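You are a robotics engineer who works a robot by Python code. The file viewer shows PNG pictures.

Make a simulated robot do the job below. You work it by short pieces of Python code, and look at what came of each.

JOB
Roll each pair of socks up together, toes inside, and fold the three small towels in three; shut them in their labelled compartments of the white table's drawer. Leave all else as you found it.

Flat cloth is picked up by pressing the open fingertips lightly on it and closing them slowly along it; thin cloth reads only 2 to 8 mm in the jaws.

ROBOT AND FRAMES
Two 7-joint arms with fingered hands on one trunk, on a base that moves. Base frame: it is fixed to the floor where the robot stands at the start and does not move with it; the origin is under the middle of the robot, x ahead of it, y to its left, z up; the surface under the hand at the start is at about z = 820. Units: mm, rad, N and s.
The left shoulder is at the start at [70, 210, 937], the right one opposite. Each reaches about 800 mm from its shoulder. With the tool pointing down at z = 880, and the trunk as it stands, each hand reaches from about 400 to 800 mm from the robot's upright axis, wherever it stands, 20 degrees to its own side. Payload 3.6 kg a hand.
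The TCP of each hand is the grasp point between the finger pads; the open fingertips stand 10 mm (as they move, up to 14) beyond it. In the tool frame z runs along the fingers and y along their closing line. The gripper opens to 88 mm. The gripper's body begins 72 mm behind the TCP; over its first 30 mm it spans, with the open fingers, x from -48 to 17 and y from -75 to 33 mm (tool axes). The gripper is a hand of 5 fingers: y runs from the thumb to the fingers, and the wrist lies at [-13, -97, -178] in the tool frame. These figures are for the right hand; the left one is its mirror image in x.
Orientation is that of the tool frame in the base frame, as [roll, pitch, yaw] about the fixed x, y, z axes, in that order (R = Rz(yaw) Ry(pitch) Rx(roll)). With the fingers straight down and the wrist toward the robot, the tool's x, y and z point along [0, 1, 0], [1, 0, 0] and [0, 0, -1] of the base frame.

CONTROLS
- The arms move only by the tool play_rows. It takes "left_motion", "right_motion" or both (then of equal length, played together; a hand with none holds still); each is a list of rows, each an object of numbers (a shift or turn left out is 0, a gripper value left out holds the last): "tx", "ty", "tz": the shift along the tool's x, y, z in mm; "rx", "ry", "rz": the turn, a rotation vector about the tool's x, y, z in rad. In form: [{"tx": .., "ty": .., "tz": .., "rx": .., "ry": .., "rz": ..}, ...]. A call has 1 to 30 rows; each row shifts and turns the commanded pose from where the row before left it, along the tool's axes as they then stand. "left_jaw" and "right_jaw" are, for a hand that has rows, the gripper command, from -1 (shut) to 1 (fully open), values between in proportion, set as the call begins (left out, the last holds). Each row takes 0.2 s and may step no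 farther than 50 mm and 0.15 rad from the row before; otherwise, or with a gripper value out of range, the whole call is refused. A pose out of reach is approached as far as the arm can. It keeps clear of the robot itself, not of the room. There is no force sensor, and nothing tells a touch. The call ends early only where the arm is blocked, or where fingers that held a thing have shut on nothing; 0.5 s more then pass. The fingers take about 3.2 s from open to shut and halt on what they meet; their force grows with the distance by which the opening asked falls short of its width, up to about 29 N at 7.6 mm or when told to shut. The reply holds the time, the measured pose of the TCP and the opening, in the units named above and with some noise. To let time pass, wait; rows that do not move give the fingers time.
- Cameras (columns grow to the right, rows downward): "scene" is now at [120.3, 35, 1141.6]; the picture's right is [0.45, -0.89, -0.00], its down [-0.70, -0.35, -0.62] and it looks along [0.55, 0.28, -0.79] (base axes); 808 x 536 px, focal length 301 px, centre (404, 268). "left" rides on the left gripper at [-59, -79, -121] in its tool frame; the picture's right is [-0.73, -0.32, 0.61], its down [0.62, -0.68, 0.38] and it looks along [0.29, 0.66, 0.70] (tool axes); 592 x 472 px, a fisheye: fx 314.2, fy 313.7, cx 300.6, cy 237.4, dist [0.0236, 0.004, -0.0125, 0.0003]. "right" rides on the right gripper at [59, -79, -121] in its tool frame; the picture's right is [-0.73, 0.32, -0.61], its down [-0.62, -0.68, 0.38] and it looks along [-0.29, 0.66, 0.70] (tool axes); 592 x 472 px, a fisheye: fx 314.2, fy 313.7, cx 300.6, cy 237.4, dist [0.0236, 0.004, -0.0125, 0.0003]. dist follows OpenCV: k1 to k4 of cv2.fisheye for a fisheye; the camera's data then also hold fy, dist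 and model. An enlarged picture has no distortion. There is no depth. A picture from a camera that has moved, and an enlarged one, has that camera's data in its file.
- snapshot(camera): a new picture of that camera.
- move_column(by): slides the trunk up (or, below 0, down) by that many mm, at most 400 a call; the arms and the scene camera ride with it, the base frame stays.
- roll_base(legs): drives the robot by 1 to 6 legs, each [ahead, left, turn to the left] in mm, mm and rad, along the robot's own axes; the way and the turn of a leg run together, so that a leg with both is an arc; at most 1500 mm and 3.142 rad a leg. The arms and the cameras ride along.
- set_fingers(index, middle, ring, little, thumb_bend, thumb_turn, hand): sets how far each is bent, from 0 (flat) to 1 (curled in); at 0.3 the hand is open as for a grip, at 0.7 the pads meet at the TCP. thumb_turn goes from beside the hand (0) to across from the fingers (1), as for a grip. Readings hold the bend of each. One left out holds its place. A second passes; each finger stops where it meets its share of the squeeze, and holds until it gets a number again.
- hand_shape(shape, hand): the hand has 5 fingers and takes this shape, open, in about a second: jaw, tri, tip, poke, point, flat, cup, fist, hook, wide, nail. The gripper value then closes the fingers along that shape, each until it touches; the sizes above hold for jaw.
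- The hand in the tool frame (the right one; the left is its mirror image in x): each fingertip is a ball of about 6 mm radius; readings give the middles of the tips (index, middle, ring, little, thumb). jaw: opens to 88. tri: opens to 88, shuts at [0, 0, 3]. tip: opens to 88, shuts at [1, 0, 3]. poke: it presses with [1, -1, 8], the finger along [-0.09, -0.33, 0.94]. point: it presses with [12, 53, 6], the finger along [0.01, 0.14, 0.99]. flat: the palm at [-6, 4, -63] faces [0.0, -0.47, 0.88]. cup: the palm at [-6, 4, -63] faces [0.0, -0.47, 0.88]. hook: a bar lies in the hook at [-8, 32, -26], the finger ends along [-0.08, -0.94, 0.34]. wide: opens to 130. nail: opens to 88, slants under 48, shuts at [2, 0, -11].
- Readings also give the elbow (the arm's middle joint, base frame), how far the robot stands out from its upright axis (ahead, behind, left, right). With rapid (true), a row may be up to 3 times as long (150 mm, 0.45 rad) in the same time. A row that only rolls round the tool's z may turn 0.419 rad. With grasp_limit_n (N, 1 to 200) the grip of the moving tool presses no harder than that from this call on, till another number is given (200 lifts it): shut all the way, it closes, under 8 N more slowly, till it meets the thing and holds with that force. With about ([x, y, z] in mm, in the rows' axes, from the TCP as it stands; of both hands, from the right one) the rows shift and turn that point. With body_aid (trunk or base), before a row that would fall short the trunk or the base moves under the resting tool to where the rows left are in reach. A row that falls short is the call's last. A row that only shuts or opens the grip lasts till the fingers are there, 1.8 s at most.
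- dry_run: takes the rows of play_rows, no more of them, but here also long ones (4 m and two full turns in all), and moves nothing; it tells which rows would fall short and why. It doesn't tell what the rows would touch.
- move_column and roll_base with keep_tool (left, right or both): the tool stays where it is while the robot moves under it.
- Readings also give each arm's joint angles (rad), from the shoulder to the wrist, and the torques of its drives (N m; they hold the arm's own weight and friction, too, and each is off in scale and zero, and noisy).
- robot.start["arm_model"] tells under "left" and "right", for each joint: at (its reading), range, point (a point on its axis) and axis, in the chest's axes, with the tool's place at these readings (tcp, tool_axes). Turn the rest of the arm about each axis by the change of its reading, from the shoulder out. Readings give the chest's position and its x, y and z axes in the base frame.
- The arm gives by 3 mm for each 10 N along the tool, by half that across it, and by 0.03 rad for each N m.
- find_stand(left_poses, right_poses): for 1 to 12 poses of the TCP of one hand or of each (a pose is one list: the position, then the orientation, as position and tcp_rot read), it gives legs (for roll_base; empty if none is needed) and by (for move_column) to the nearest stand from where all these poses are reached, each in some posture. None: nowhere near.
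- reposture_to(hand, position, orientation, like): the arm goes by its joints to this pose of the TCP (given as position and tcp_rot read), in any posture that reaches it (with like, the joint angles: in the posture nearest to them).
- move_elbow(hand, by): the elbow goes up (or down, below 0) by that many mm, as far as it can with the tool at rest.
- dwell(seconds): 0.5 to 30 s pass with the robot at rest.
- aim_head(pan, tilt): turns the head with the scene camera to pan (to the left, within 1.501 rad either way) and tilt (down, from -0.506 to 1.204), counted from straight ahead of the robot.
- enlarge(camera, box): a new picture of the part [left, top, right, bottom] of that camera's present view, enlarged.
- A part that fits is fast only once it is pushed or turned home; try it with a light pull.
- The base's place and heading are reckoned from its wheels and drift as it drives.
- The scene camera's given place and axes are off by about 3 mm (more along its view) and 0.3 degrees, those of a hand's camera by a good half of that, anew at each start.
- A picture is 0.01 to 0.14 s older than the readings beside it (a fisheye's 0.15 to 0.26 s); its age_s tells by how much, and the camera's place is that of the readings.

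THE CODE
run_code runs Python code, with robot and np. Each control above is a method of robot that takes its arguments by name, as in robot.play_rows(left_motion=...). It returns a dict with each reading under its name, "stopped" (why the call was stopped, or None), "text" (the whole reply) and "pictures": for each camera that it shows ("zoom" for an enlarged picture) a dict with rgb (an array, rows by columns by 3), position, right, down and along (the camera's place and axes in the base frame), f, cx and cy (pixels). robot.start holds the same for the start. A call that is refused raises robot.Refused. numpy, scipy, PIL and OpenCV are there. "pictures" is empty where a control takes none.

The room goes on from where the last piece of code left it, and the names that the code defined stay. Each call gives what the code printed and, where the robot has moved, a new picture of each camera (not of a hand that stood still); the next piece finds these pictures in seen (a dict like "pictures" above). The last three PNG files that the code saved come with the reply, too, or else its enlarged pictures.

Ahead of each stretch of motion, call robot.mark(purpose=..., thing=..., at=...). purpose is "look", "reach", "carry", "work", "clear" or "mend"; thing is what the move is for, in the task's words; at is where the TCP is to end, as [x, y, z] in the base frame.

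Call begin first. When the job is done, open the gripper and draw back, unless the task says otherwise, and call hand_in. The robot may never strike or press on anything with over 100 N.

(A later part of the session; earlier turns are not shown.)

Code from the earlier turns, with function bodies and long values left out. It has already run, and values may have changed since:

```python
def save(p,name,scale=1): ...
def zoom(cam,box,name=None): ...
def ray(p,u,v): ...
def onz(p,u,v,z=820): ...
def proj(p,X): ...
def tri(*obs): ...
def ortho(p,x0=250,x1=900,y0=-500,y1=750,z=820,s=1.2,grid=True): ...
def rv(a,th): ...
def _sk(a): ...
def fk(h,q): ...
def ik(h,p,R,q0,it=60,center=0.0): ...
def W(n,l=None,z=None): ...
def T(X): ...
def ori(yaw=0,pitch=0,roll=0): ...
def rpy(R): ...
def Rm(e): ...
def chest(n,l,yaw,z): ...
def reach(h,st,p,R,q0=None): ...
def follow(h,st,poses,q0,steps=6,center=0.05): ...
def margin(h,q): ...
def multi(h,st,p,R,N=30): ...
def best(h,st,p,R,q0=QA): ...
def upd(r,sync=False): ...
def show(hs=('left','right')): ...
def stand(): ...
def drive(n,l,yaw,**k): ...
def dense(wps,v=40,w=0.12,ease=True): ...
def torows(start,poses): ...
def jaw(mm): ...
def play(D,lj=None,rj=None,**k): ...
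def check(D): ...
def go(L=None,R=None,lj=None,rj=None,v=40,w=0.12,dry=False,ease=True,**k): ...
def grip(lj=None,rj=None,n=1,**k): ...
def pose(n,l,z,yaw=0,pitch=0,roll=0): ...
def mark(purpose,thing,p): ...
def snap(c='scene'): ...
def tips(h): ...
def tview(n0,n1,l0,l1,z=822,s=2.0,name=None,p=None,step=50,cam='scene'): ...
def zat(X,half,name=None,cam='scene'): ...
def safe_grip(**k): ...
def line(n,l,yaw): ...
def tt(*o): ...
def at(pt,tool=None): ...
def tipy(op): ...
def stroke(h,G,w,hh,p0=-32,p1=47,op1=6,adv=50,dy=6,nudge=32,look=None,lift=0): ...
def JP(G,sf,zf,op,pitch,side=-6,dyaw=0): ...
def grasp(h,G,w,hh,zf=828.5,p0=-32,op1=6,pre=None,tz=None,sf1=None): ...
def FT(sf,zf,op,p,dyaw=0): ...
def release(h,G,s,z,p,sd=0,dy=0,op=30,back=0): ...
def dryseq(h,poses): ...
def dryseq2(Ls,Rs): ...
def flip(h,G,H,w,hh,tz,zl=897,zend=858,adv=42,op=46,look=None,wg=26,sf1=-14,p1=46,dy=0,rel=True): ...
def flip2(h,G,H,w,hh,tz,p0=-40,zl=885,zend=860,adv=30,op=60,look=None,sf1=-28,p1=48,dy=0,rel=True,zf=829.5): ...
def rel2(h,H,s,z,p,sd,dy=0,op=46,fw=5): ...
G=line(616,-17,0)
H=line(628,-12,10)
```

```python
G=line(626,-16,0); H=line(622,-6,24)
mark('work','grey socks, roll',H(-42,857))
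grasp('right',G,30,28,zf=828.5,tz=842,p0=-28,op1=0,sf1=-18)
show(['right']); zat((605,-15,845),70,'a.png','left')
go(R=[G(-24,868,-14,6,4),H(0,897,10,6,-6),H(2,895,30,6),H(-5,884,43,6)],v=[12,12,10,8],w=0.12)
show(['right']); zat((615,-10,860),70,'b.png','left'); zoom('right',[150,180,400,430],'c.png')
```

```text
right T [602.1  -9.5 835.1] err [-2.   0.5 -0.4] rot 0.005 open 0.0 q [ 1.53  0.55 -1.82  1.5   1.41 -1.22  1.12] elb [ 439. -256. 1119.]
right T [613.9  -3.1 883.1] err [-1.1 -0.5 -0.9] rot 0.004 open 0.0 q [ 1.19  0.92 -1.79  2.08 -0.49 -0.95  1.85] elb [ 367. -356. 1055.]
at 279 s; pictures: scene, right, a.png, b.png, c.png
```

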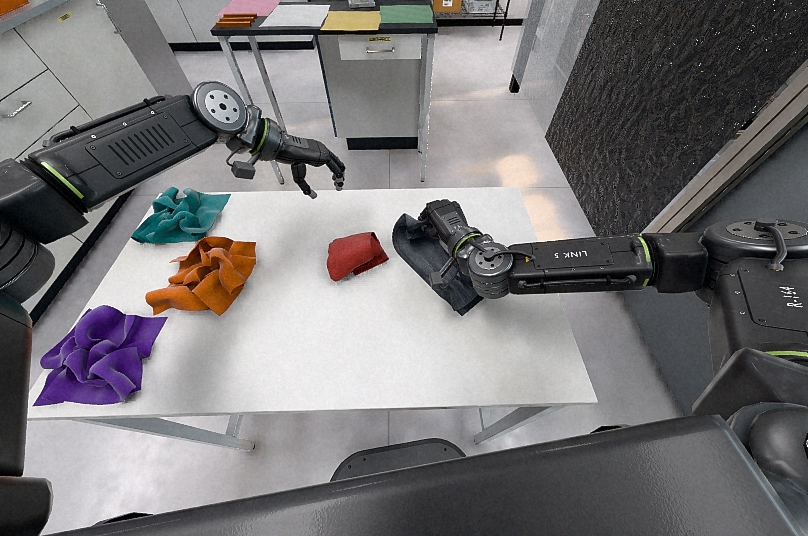

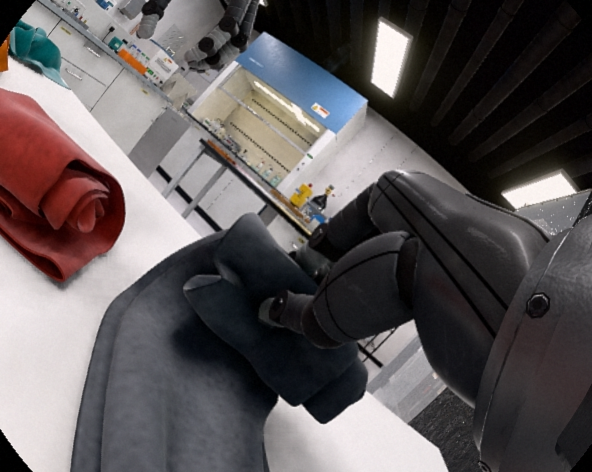

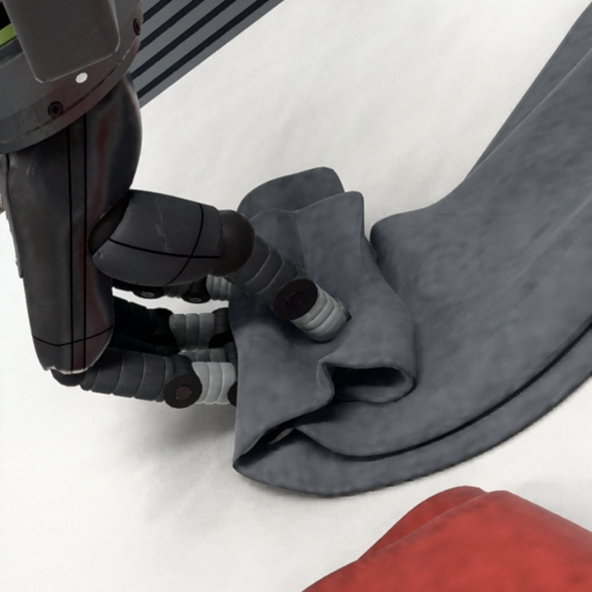

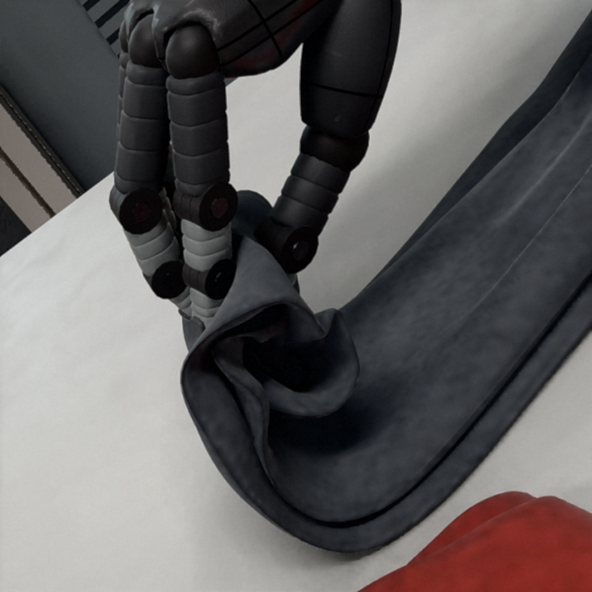

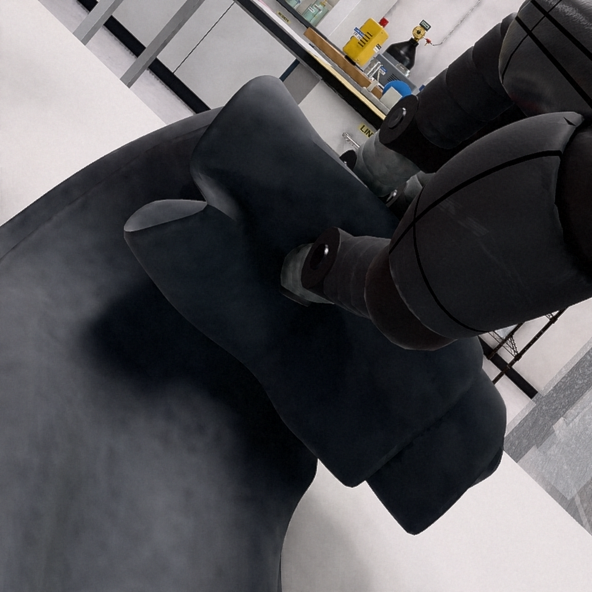

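```python
go(R=[H(2,871,47,14,2),H(0,861,49,19,4),H(-13,856,50,20,5),H(-25,853,50,20,5)],v=7)
show(['right']); zat((600,0,845),70,'a.png','left')
rel2('right',H,-25,853,50,20,5,op=54)
zat((605,0,845),70,'b.png','left')
V=tview(440,680,-130,100,z=842,s=3,name='c.png',cam='right')
```

```text
right T [589.6   2.4 852.4] err [-1.4  0.3 -0.6] rot 0.003 open 0.0 q [ 1.02  0.92 -1.78  2.02 -0.88 -0.93  2.04] elb [ 350. -358. 1024.]
at 285 s; pictures: scene, right, a.png, b.png, c.png
```

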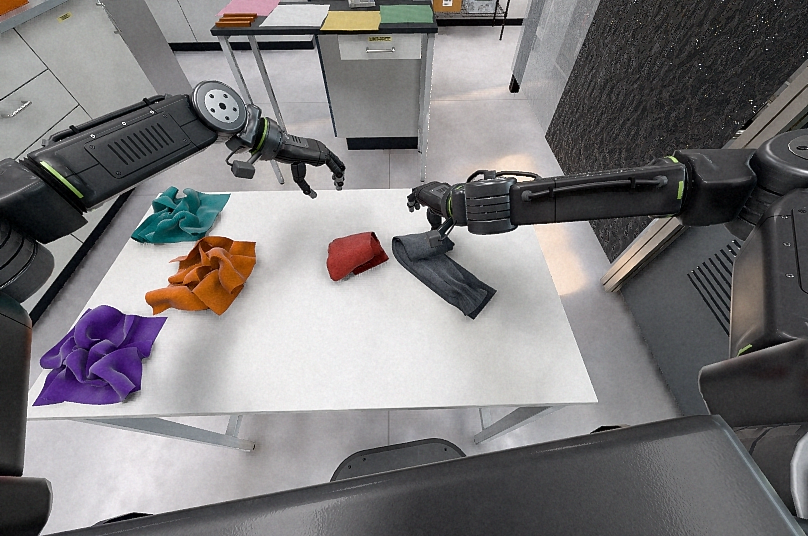

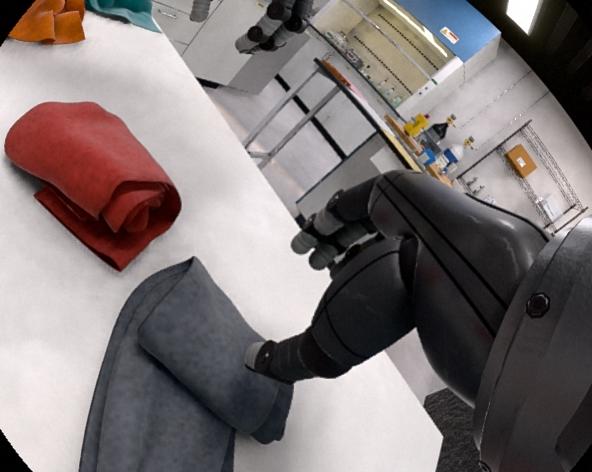

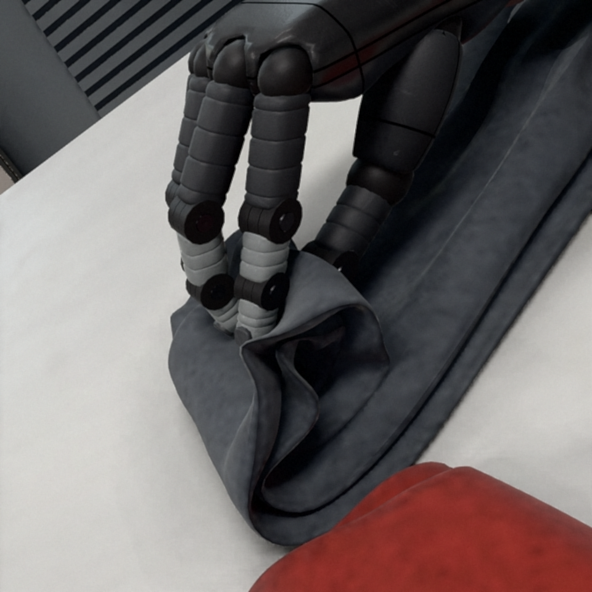

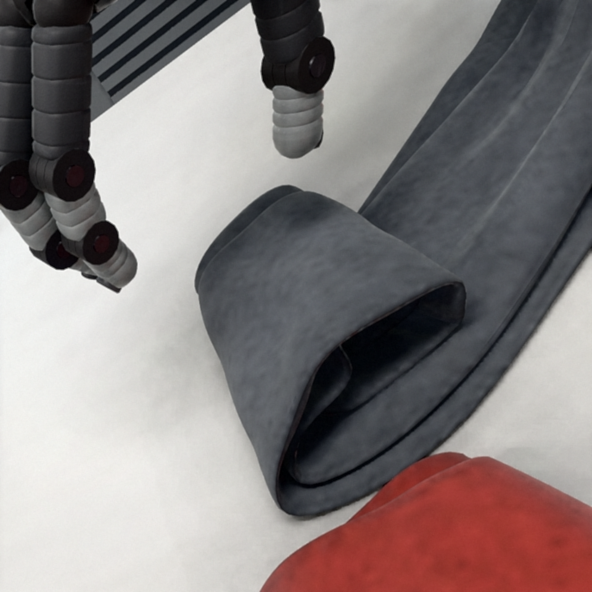

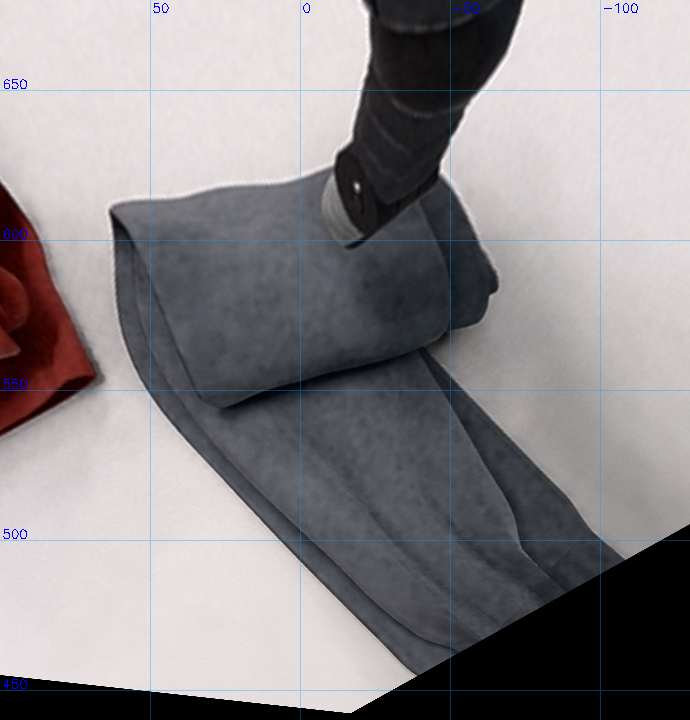

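```python
G=line(617,0,12); H=line(612,-4,34)
mark('work','grey socks, roll',H(-36,858))
grasp('right',G,34,34,zf=829,tz=848,p0=-38,op1=0,sf1=-22)
show(['right']); zat((595,0,845),70,'a.png','left')
go(R=[G(-28,866,-24,6,4),H(0,893,6,6,-8),H(2,892,30,6),H(-3,882,46,6)],v=[12,12,10,8],w=0.13)
show(['right']); zat((605,-5,860),70,'b.png','left'); zoom('right',[120,150,420,450],'c.png')
```

```text
right T [590.    0.8 836. ] err [-1.4  0.1 -0.6] rot 0.002 open 0.0 q [ 1.57  0.44 -1.91  1.33  1.67 -1.25  0.8 ] elb [ 449. -223. 1130.]
right T [605.   -0.8 880.9] err [-1.2 -0.1 -1.1] rot 0.009 open 0.0 q [ 1.03  1.   -1.62  2.05 -0.68 -0.67  1.89] elb [ 340. -374. 1036.]
at 294 s; pictures: scene, right, a.png, b.png, c.png
```

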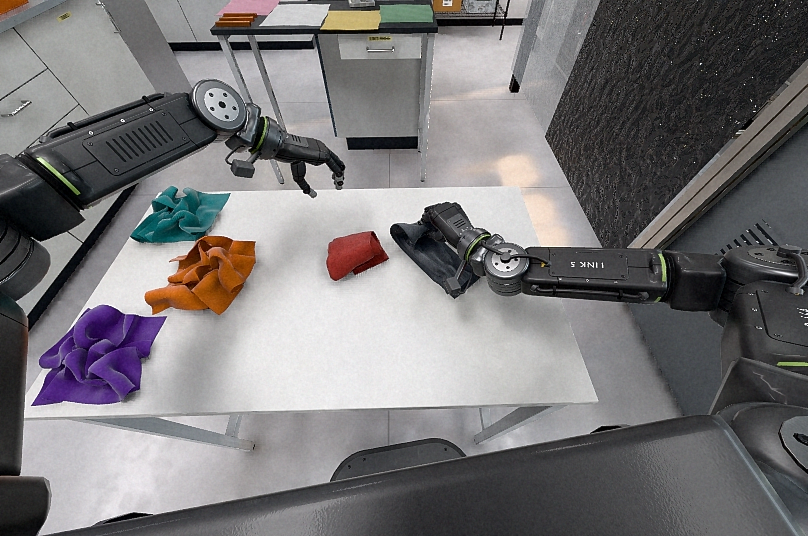

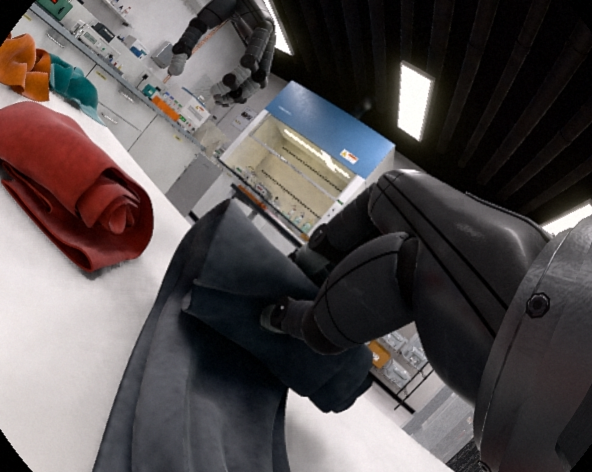

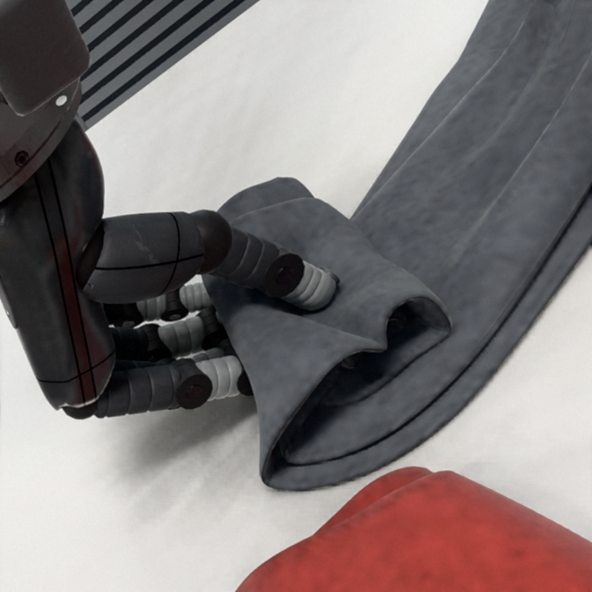

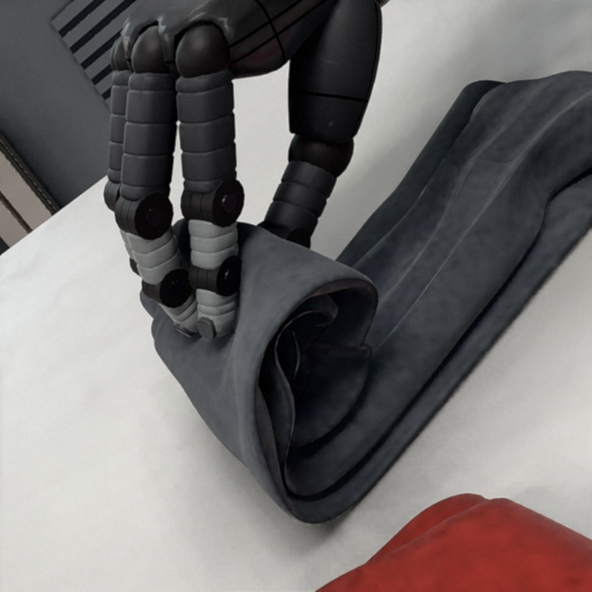

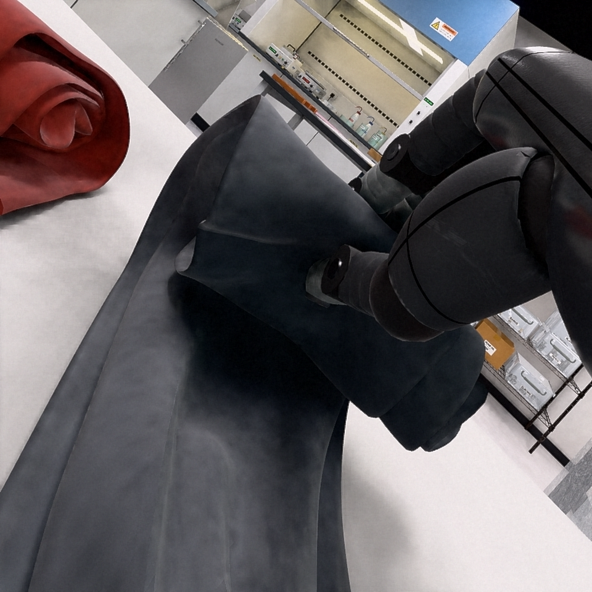

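```python
go(R=[H(-2,871,48,14,-4),H(-8,862,50,20,-7),H(-22,857,51,22,-8),H(-32,855,51,22,-8)],v=7)
show(['right']); zat((590,0,845),70,'a.png','left')
rel2('right',H,-32,855,51,22,-8,op=54)
zat((590,0,845),70,'b.png','left')
V=tview(440,680,-130,100,z=843,s=3,name='c.png',cam='right')
```

```text
right T [572.4  -4.  854. ] err [-0.8 -0.3 -1. ] rot 0.002 open 0.0 q [ 0.85  0.94 -1.64  2.08 -0.9  -0.97  1.94] elb [ 328. -365. 1002.]
at 300 s; pictures: scene, right, a.png, b.png, c.png
```

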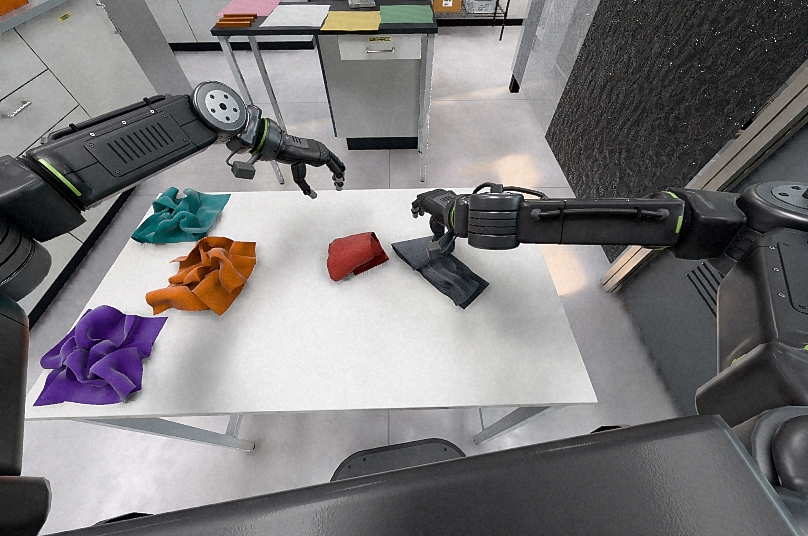

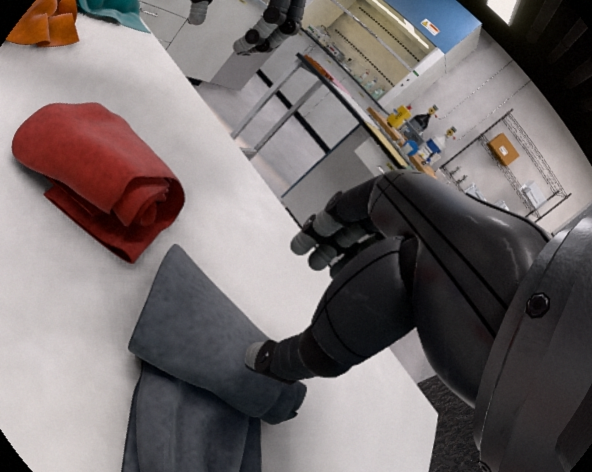

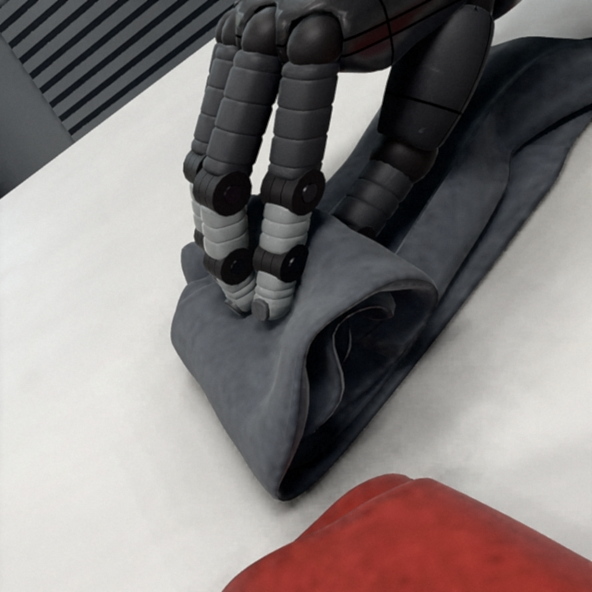

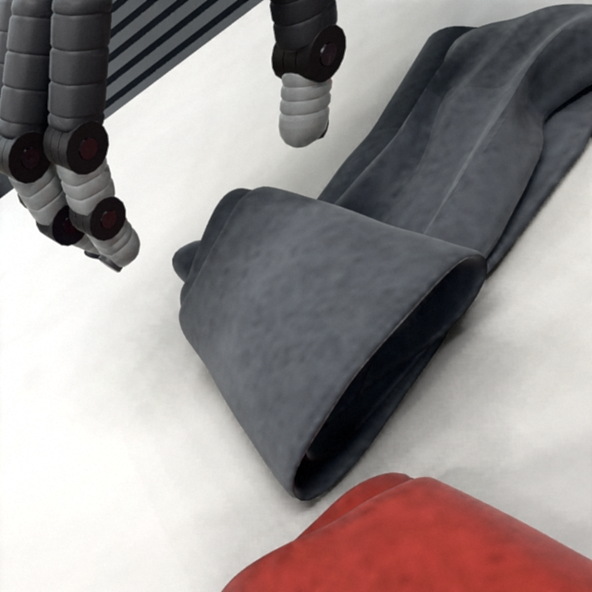

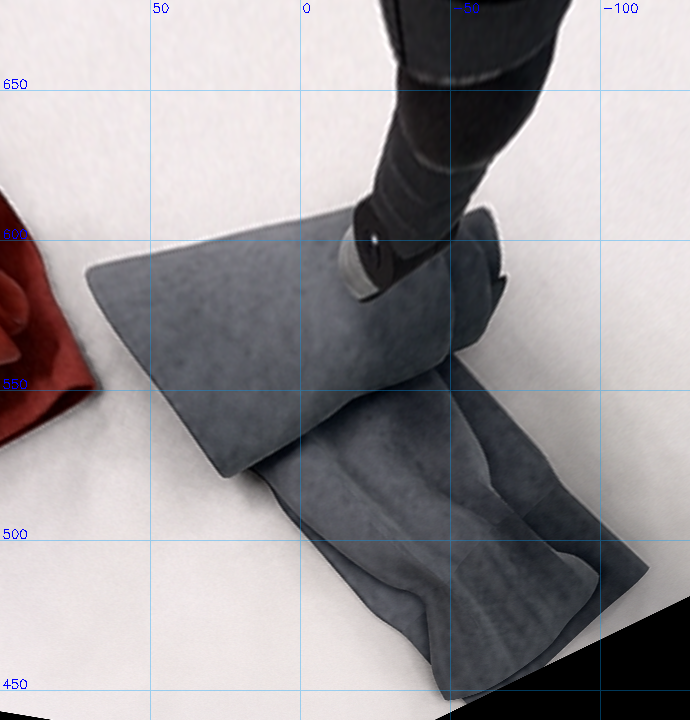

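```python
G=line(603,-2,18); H=line(602,4,32)
mark('work','grey socks, roll',H(-32,858))
grasp('right',G,38,36,zf=829,tz=849,p0=-40,op1=0,sf1=-24)
zat((580,0,845),70,'a.png','left')
go(R=[G(-30,866,-26,6,3),H(0,893,6,6,-5),H(2,892,30,6),H(-2,880,47,7),H(-9,866,51,8),H(-24,859,52,9),H(-36,857,52,9)],v=[12,12,10,8,7,7,7],w=0.13)
show(['right']); zat((575,-10,850),70,'b.png','left')
rel2('right',H,-36,857,52,9,0,op=58)
V=tview(440,680,-130,100,z=845,s=3,name='c.png',cam='right')
```

```text
right T [566.   -7.9 856.4] err [-0.7 -0.4 -0.6] rot 0.006 open 0.0 q [ 0.92  1.   -1.71  2.08 -1.01 -0.87  2.08] elb [ 326. -377. 1019.]
at 313 s; pictures: scene, right, a.png, b.png, c.png
```

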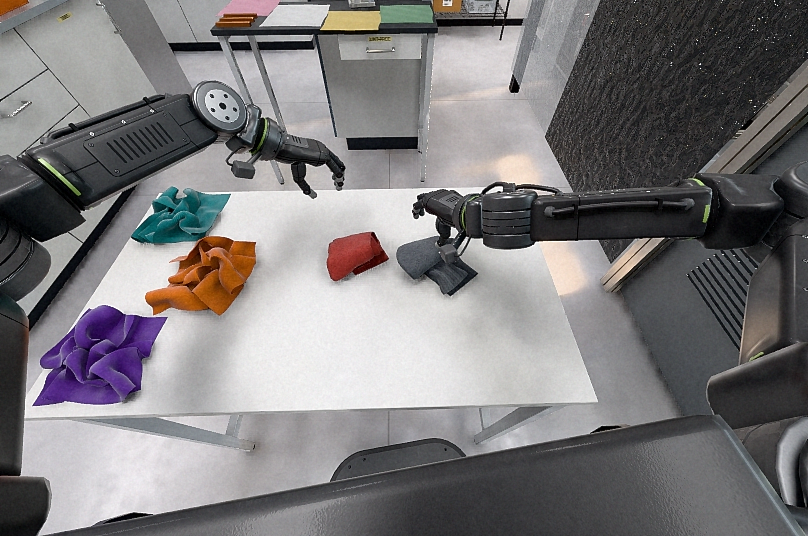

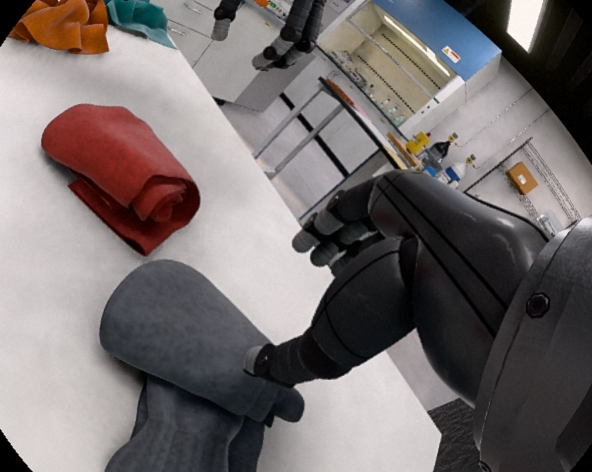

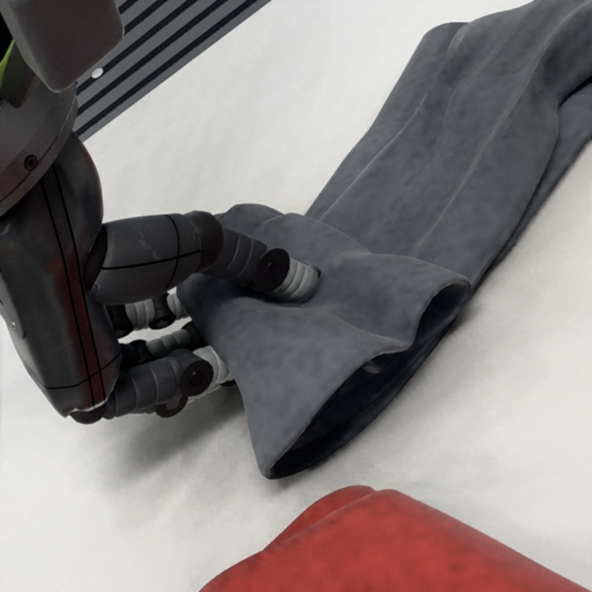

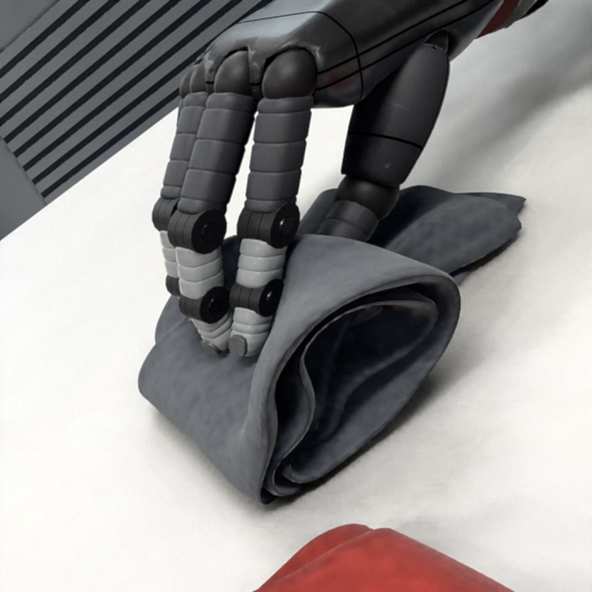

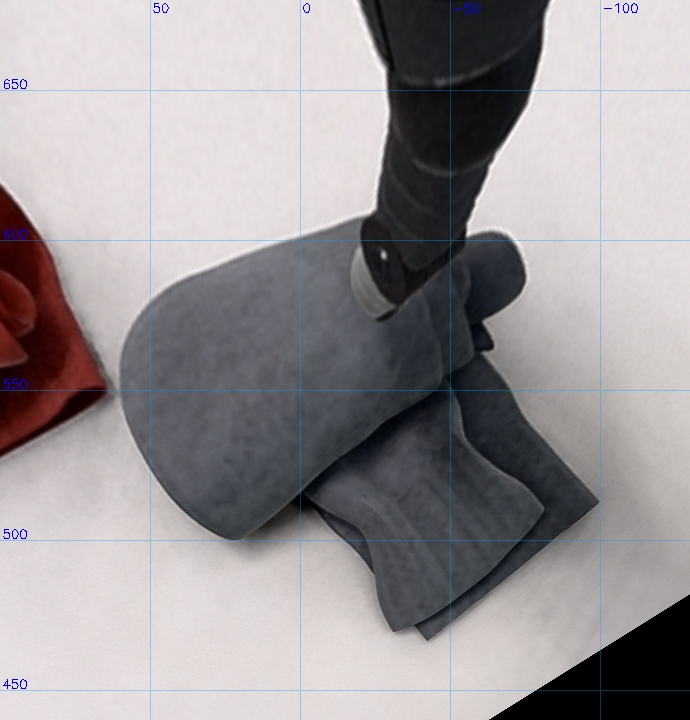

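```python
G=line(598,-4,26); H=line(600,-8,38)
mark('work','grey socks, roll',H(-32,858))
grasp('right',G,40,40,zf=829,tz=851,p0=-42,op1=0,sf1=-25)
zat((575,-10,845),70,'a.png','left')
go(R=[G(-31,866,-28,6,3),H(0,893,6,6,-4),H(2,892,30,6),H(-2,880,47,6),H(-9,867,52,6),H(-24,860,53,6),H(-38,858,53,6)],v=[12,12,10,8,7,7,7],w=0.13)
show(['right']); zat((570,-20,850),70,'b.png','left')
rel2('right',H,-38,858,53,6,0,op=58)
V=tview(460,680,-140,80,z=846,s=3,name='c.png',cam='right')
```

```text
right T [564.9 -27.3 857.7] err [-1.4 -0.6 -0.3] rot 0.008 open 0.0 q [ 0.65  1.09 -1.38  2.04 -1.24 -0.6   2.22] elb [ 286. -397. 1007.]
at 327 s; pictures: scene, right, a.png, b.png, c.png
```

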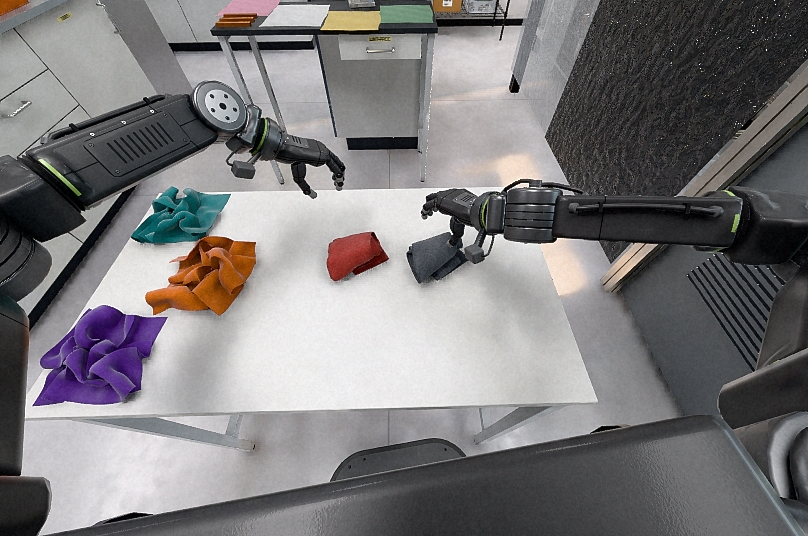

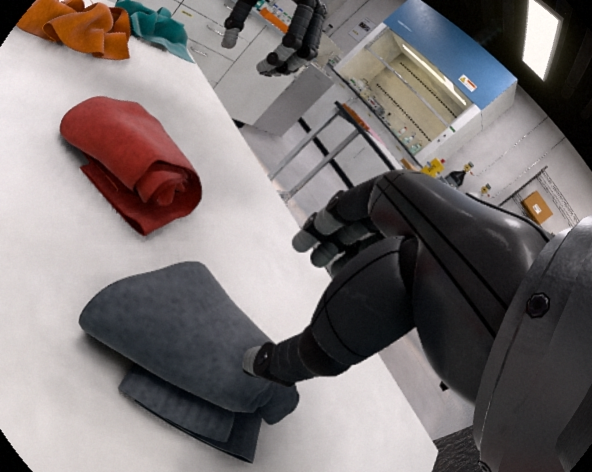

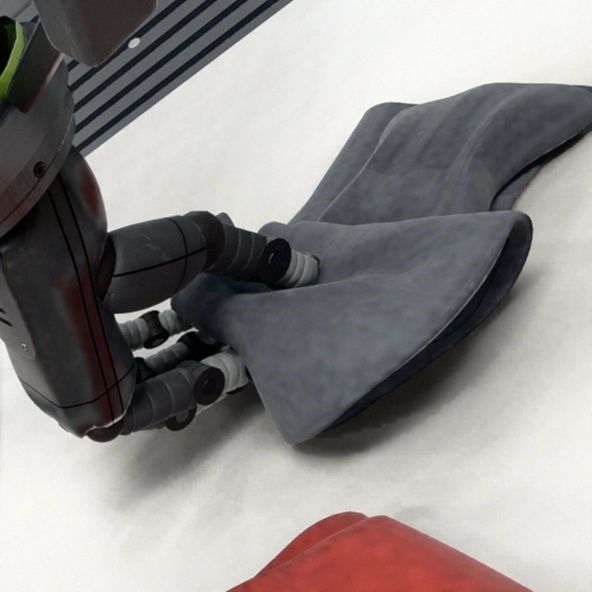

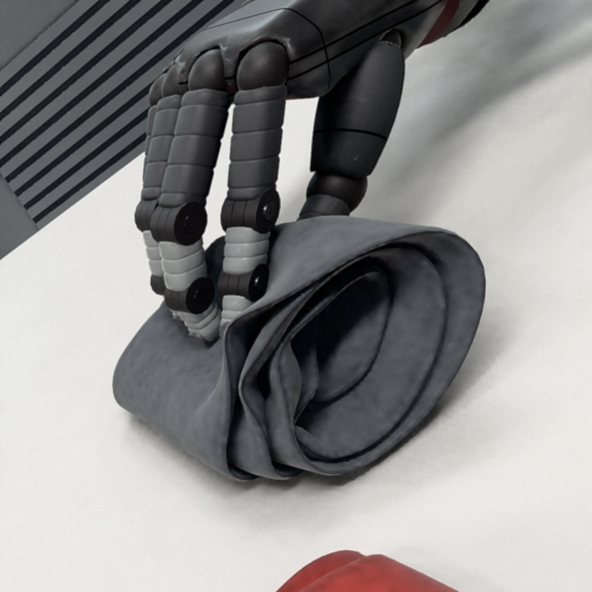

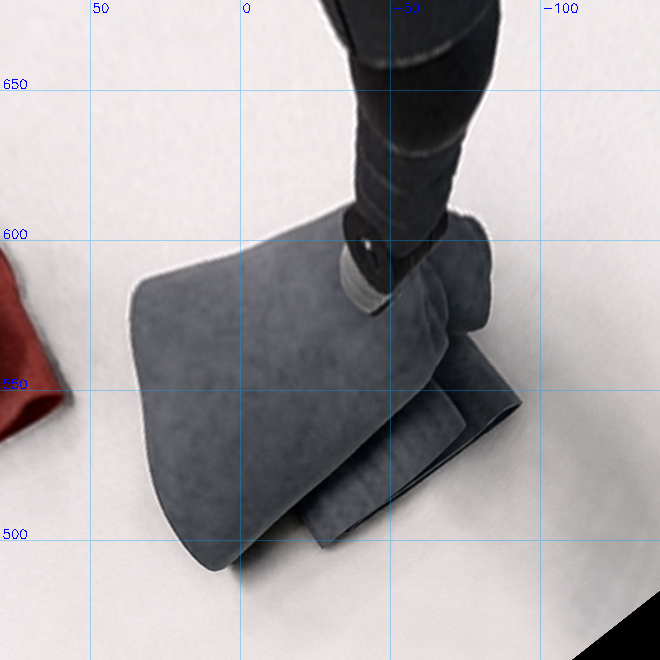

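```python
G=line(603,-22,30); H=line(640,-150,38)
print(dryseq('right',[G(-20,880,-15,6),G(-31,837,-42,6),G(-31,880,-20,6),H(-75,925,25,6),H(-55,898,40,6),H(-15,884,48,6),H(0,874,50,6),H(-30,858,52,6),H(-40,884,44,6)]))
G_=line(612,150,18); H_=line(470,-150,40)
print(dryseq('right',[G_(-20,900,-15,6),G_(-31,837,-42,6),G_(-31,890,-20,6),H_(-75,925,10,6),H_(-55,898,20,6),H_(-15,884,25,6),H_(0,874,28,6),H_(-20,858,30,6),H_(-30,884,24,6)]))
```

```text
right hand would fall short: row 5 (row 5: the arm can't take that pose from this posture; short by 21.0 mm and 0.175 rad; another posture of the arm reaches the last pose; with body_aid the robot looks for a place from which the rows are in reach)
right hand would fall short: row 2, 3, 4, 5, 6 (row 2: the arm would meet the other arm; short by 23.0 mm and 0.175 rad; another posture of the arm reaches the last pose; with body_aid the robot looks for a place from which the rows are in reach)
at 327 s; pictures: scene
```

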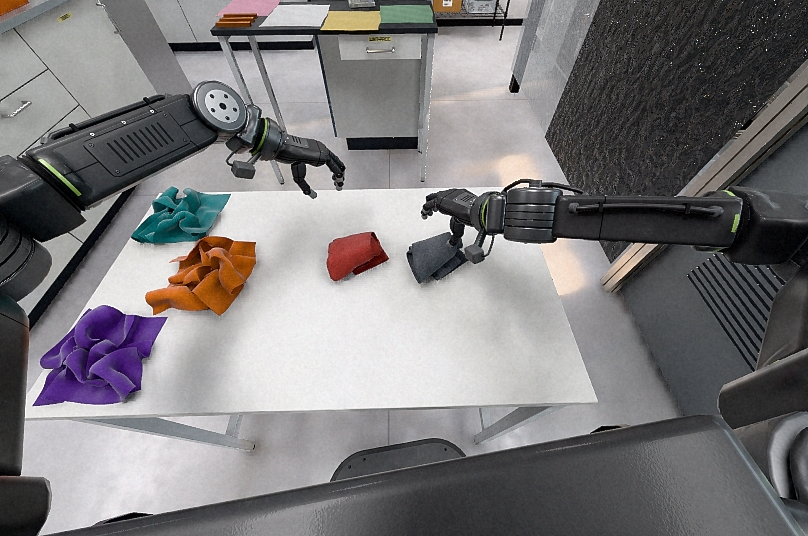

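```python
G=line(603,-22,30)
for yw in (22,16,10):
    H=line(655,-150,yw)
    t=dryseq('right',[G(-20,880,-15,6),G(-31,837,-42,6),G(-31,880,-20,6),H(-75,925,25,6),H(-55,898,40,6),H(-15,884,48,6),H(0,874,50,6),H(-30,858,52,6),H(-40,884,44,6)]); print(yw,t)
    if t.startswith('every'): break
mark('carry','grey socks, roll',H(-30,858))
grasp('right',G,42,42,zf=829,tz=852,p0=-42,op1=0,sf1=-26)
zat((575,-30,845),70,'a.png','left')
go(R=[G(-31,880,-22,6),H(-80,922,20,6,4),H(-60,905,38,6)],v=[14,22,14],w=0.13)
show(['right']); zat((590,-170,870),90,'b.png','left'); zoom('right',[120,150,420,450],'c.png')
```

```text
22 every row is in reach
right T [ 596.1 -167.4  904.9] err [-1.  -0.5 -0.1] rot 0.004 open 6.1 q [ 1.36  1.44 -1.9   2.18 -0.55 -0.55  1.96] elb [ 250. -445. 1114.]
at 337 s; pictures: scene, right, a.png, b.png, c.png
```

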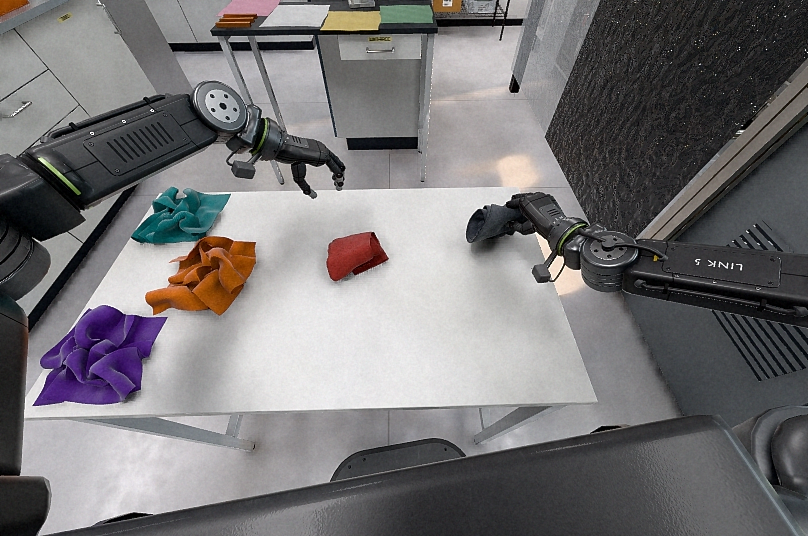

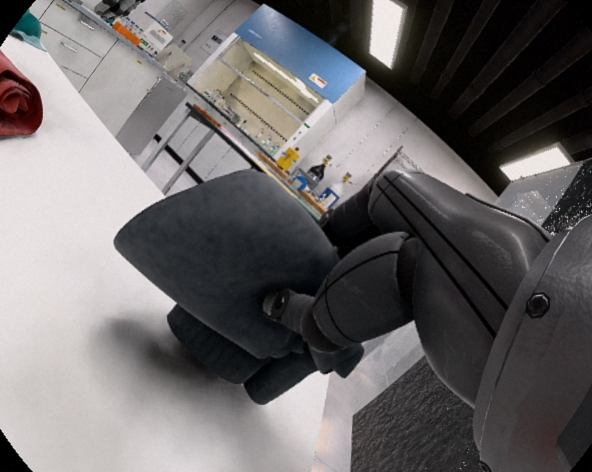

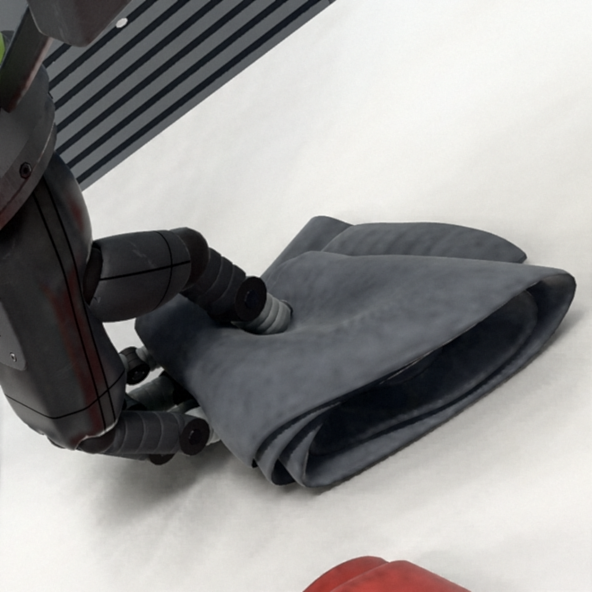

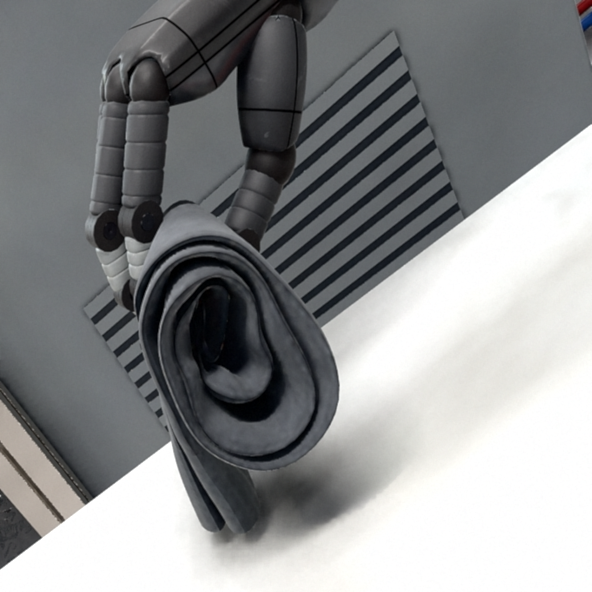

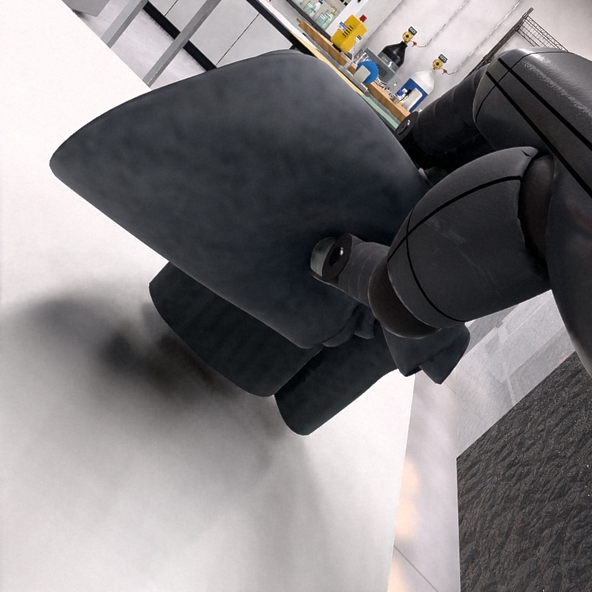

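```python
go(R=[H(-48,895,44,6),H(-22,883,50,6),H(-8,872,52,6),H(-16,862,53,6),H(-32,857,53,6)],v=[9,10,8,7,7],w=0.13)
show(['right']); zat((620,-160,850),80,'a.png','left')
rel2('right',H,-32,857,53,6,0,op=58)
zat((620,-160,845),80,'b.png','left')
V=tview(520,740,-270,-50,z=846,s=3,name='c.png',cam='right')
```

```text
right T [ 622.2 -156.7  856.7] err [-0.9 -0.3 -0.3] rot 0.005 open 5.9 q [ 1.15  1.23 -1.94  1.91 -1.18 -0.86  2.49] elb [ 295. -418. 1075.]
at 344 s; pictures: scene, right, a.png, b.png, c.png
```

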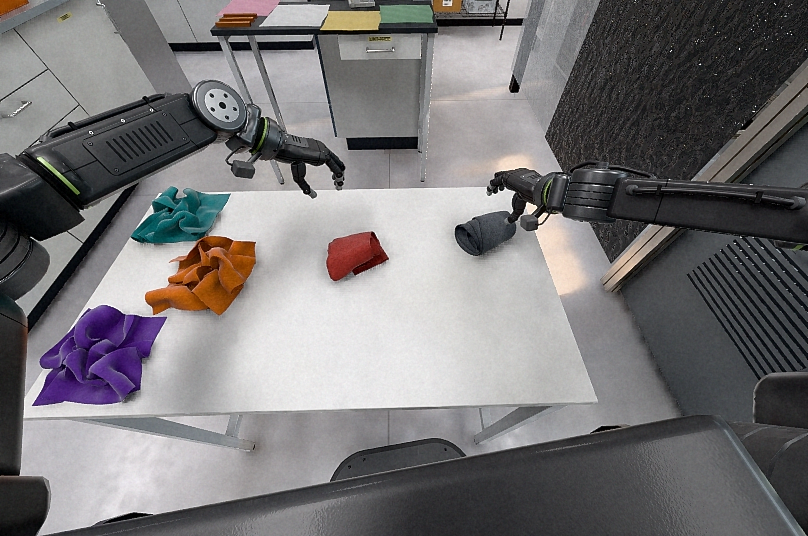

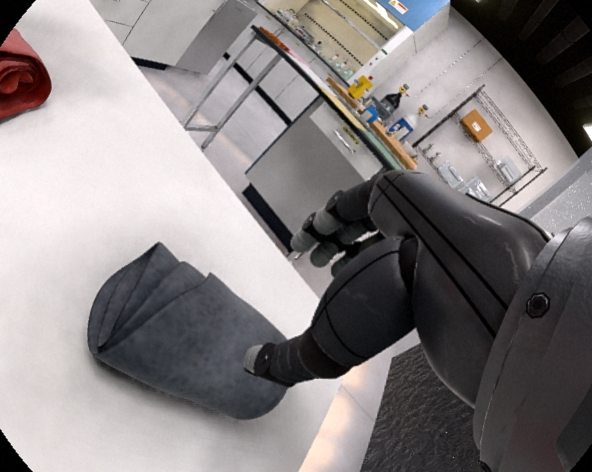

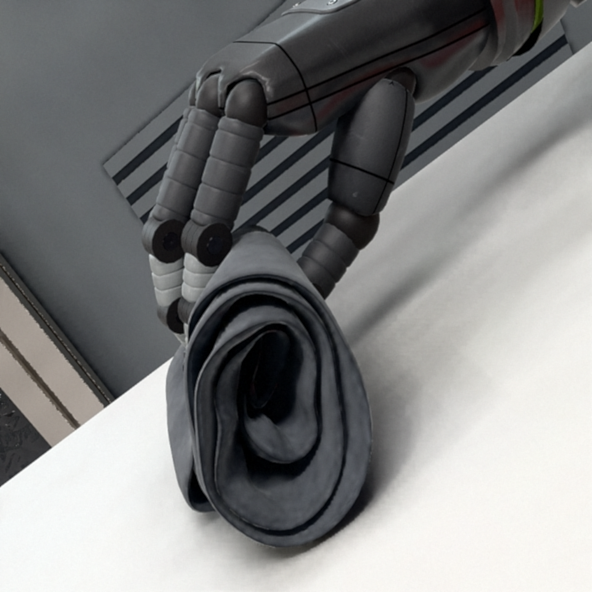

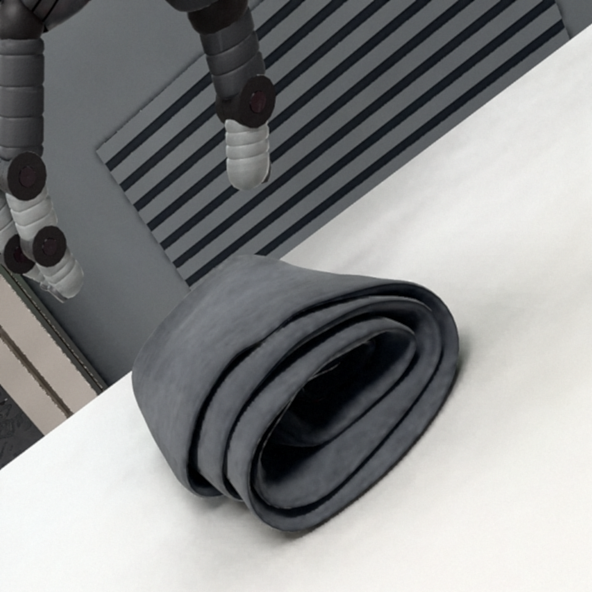

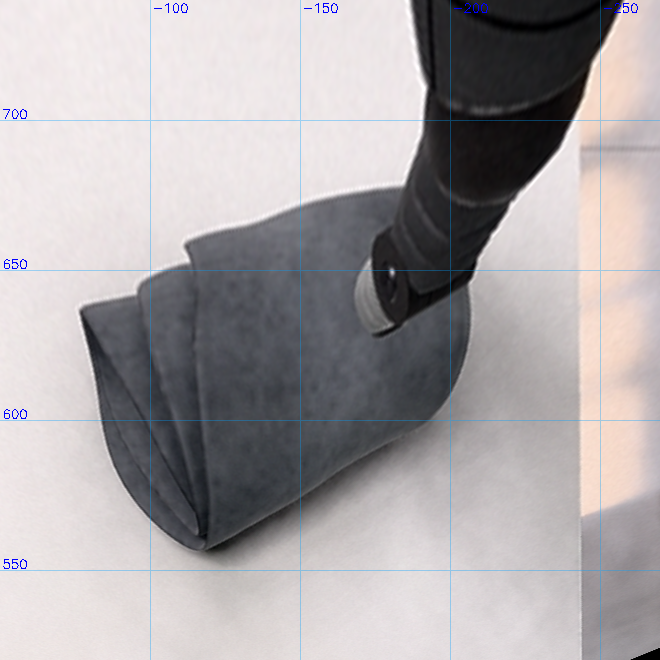

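```python
V=tview(440,700,20,260,z=845,s=3,name='a.png')
V2=tview(270,820,300,700,z=830,s=2,name='b.png')
```

```text
at 344 s; pictures: a.png, b.png
```

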